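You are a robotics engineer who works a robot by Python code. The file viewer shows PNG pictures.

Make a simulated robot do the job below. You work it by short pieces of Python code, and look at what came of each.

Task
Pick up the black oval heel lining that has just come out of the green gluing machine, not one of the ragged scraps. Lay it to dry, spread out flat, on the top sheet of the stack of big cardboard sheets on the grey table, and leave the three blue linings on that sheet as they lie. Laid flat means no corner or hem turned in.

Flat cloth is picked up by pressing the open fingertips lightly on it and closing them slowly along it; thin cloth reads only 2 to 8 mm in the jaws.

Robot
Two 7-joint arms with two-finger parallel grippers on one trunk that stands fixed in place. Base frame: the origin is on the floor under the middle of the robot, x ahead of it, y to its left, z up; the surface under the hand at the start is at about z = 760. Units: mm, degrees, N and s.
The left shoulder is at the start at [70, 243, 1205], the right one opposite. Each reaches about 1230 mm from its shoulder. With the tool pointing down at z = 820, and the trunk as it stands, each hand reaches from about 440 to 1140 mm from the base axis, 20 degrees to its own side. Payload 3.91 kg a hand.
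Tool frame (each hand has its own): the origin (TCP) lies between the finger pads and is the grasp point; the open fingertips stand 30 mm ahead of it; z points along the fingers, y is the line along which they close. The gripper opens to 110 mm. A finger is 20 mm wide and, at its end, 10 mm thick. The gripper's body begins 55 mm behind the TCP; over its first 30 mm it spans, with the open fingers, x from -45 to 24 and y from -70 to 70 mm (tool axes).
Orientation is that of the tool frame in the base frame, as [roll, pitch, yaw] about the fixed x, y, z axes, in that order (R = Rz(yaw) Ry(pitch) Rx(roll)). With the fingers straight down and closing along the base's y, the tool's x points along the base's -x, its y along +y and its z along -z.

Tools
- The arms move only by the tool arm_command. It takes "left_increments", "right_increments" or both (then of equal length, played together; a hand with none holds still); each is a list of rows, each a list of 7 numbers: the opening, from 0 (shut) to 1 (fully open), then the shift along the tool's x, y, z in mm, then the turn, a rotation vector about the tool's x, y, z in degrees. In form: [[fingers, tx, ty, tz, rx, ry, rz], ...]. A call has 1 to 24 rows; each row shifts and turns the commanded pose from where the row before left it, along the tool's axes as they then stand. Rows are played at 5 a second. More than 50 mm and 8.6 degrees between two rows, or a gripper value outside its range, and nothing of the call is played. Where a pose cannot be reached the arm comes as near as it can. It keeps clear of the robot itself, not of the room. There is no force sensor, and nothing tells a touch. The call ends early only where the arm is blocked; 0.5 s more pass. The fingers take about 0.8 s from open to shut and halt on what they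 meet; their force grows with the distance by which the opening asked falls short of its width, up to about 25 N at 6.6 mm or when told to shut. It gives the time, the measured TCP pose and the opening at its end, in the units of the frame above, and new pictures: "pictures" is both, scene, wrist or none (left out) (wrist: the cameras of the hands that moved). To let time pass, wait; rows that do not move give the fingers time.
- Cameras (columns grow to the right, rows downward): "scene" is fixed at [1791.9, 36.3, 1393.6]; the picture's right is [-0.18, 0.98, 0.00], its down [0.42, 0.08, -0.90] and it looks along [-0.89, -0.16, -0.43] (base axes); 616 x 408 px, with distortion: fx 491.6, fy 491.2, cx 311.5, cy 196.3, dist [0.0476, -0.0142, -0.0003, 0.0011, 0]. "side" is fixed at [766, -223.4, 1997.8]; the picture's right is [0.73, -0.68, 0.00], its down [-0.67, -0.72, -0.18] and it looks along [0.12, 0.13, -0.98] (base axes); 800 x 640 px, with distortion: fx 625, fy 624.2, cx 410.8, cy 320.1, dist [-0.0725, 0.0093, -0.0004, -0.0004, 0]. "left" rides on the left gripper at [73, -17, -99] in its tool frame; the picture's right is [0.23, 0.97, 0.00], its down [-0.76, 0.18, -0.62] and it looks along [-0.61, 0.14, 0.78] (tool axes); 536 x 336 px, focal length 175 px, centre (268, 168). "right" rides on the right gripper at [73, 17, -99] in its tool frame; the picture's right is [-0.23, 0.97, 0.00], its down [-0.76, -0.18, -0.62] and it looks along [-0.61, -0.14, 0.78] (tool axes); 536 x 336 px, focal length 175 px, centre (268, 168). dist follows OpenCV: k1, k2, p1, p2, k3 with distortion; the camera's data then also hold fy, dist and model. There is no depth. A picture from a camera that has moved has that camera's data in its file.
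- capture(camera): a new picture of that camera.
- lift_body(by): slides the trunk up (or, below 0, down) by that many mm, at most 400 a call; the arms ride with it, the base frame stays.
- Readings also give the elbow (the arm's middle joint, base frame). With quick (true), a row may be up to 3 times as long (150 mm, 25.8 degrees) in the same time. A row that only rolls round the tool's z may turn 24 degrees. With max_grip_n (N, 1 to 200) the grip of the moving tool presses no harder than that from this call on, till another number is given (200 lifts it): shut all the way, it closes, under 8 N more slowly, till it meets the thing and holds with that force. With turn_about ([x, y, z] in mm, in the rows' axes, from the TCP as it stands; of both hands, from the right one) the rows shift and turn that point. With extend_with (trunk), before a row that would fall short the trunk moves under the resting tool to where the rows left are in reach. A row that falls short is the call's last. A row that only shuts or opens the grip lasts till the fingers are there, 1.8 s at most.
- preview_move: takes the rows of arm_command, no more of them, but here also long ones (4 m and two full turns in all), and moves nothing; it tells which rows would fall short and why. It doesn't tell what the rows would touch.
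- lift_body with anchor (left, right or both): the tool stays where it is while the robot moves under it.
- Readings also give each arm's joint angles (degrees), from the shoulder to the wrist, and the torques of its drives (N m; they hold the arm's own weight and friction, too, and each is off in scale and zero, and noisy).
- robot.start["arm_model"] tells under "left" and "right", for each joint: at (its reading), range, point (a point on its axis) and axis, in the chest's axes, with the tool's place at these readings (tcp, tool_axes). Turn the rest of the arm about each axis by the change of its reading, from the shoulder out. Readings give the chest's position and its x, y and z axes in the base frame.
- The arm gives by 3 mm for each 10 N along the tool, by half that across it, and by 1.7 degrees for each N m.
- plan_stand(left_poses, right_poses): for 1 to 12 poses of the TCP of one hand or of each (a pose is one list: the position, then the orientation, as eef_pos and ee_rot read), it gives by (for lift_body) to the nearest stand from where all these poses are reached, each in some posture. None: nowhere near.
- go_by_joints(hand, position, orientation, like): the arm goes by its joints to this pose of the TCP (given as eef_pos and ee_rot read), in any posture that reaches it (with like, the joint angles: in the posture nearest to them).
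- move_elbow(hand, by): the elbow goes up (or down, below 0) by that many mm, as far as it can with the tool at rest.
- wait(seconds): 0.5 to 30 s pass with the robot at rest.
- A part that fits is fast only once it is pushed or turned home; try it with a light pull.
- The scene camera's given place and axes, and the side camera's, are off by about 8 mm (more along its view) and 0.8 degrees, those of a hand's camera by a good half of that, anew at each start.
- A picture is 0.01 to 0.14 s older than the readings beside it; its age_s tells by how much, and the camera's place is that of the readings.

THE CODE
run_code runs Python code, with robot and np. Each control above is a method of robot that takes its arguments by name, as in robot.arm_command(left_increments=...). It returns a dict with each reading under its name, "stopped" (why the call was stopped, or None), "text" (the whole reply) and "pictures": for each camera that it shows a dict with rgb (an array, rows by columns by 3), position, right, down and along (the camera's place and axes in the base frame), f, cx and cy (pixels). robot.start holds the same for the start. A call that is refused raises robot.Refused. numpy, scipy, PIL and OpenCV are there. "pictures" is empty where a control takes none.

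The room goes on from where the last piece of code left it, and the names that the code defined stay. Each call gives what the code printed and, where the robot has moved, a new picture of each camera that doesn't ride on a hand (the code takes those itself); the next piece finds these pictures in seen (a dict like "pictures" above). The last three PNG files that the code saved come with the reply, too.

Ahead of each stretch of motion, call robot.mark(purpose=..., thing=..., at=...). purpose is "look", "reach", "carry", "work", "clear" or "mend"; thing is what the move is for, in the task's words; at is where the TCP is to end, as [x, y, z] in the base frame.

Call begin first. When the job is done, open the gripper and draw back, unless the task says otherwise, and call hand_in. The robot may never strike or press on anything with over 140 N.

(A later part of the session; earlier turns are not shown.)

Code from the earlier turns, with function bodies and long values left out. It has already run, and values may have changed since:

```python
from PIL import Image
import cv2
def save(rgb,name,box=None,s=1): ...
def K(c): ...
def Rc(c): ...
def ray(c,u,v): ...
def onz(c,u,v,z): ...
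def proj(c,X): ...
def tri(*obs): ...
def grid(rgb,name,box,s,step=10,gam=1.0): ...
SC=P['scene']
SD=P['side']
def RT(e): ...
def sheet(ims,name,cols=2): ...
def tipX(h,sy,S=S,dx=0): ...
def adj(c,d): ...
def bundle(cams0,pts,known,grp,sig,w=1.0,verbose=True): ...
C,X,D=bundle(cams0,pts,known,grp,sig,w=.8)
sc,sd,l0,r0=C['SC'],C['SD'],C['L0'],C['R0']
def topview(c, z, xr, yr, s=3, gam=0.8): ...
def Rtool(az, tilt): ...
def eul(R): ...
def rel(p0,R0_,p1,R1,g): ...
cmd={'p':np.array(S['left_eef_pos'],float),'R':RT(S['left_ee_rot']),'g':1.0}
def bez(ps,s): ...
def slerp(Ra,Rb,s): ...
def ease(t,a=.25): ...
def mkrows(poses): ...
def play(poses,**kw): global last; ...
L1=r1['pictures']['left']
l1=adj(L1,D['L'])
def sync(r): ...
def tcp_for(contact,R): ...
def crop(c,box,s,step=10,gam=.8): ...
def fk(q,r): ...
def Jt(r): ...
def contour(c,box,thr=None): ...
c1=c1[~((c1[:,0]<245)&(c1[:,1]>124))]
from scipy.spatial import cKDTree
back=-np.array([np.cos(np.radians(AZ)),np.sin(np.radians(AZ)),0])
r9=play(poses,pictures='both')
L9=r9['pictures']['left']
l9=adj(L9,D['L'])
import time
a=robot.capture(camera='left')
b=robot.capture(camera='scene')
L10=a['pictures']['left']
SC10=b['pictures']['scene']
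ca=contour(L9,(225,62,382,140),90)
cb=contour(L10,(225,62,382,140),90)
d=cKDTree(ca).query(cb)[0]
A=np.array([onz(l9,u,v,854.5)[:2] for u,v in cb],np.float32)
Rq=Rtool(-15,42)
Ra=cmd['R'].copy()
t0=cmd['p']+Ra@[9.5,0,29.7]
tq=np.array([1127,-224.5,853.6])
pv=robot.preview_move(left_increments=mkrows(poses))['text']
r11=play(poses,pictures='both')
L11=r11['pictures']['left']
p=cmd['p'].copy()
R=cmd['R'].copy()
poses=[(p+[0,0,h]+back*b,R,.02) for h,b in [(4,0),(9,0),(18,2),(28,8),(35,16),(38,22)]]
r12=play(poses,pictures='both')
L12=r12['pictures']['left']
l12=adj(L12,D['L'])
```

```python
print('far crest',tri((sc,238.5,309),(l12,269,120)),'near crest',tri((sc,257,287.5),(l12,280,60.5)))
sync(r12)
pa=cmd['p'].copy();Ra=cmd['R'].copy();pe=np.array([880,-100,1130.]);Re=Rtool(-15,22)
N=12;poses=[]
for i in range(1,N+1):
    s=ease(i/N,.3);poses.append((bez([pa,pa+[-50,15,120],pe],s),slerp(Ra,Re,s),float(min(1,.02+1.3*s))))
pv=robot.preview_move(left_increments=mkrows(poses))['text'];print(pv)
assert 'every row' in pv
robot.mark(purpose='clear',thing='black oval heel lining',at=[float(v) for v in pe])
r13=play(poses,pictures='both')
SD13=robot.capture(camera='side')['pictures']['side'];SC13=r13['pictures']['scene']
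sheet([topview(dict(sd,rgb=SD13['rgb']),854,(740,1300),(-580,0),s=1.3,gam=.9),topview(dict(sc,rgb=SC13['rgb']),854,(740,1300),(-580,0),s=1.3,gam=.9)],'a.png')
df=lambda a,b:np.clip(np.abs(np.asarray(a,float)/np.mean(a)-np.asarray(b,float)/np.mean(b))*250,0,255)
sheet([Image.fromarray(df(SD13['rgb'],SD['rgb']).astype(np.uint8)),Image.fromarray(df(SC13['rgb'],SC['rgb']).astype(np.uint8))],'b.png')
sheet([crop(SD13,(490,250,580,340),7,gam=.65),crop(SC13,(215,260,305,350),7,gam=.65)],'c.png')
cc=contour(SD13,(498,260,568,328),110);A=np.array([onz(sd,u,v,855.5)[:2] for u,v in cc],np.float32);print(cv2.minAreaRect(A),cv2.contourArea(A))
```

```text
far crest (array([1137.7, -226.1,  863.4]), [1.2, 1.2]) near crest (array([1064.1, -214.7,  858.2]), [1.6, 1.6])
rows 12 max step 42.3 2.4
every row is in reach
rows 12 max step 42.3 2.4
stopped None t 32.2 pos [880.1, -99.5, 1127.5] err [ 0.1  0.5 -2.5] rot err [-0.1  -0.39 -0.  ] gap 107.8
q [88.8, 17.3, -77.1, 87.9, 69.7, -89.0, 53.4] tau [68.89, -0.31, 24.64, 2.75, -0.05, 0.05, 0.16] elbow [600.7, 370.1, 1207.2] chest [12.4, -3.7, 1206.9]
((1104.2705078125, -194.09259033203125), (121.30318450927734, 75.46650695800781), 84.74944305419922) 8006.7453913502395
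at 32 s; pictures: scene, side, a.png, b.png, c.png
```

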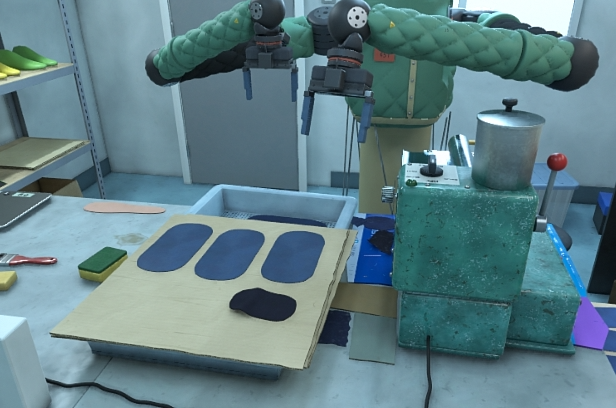

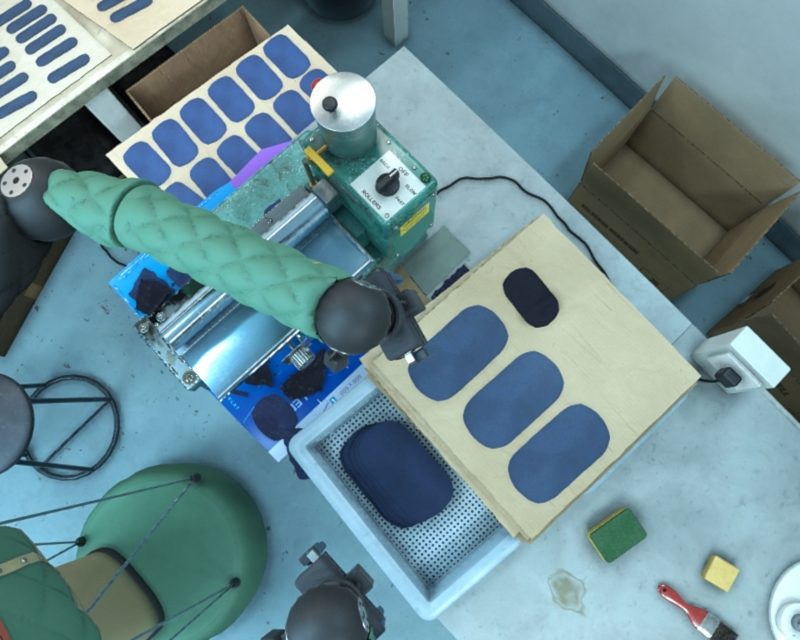

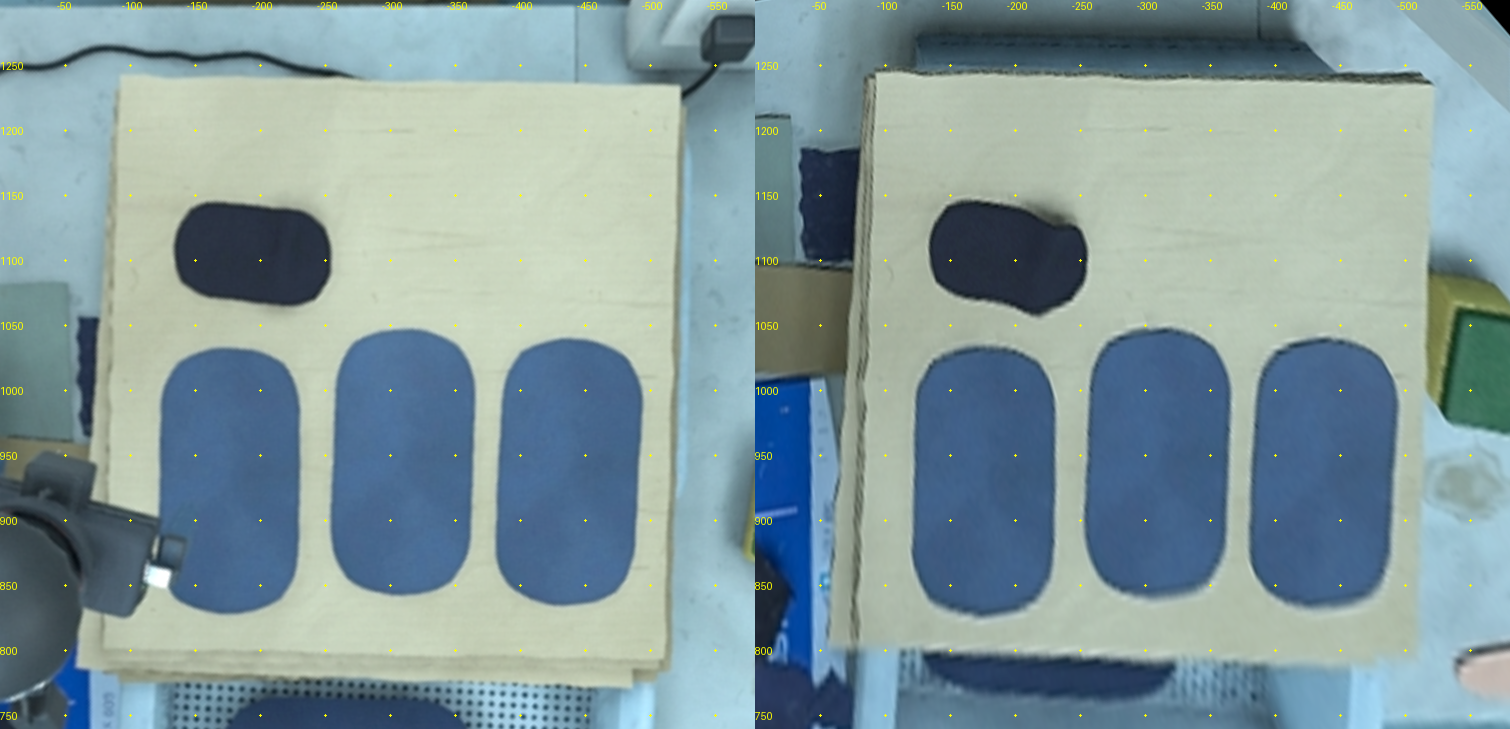

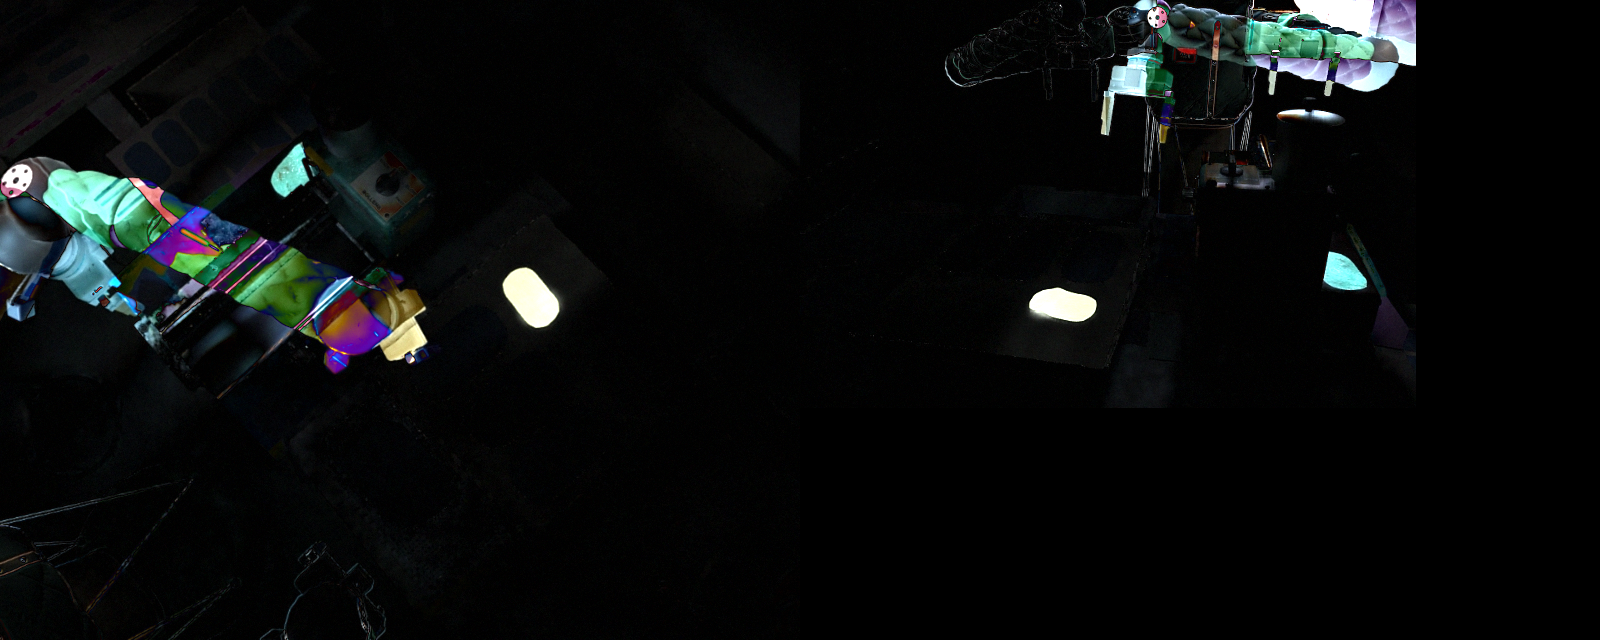

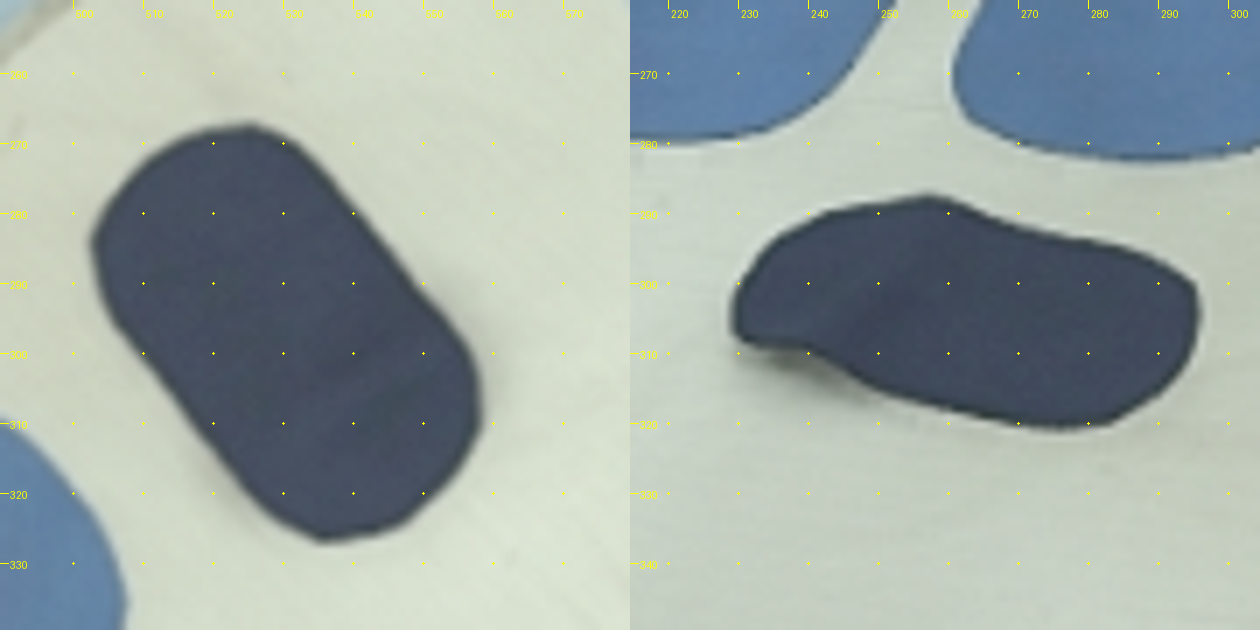

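Request:
hand_in()

```text
Handed in.
```

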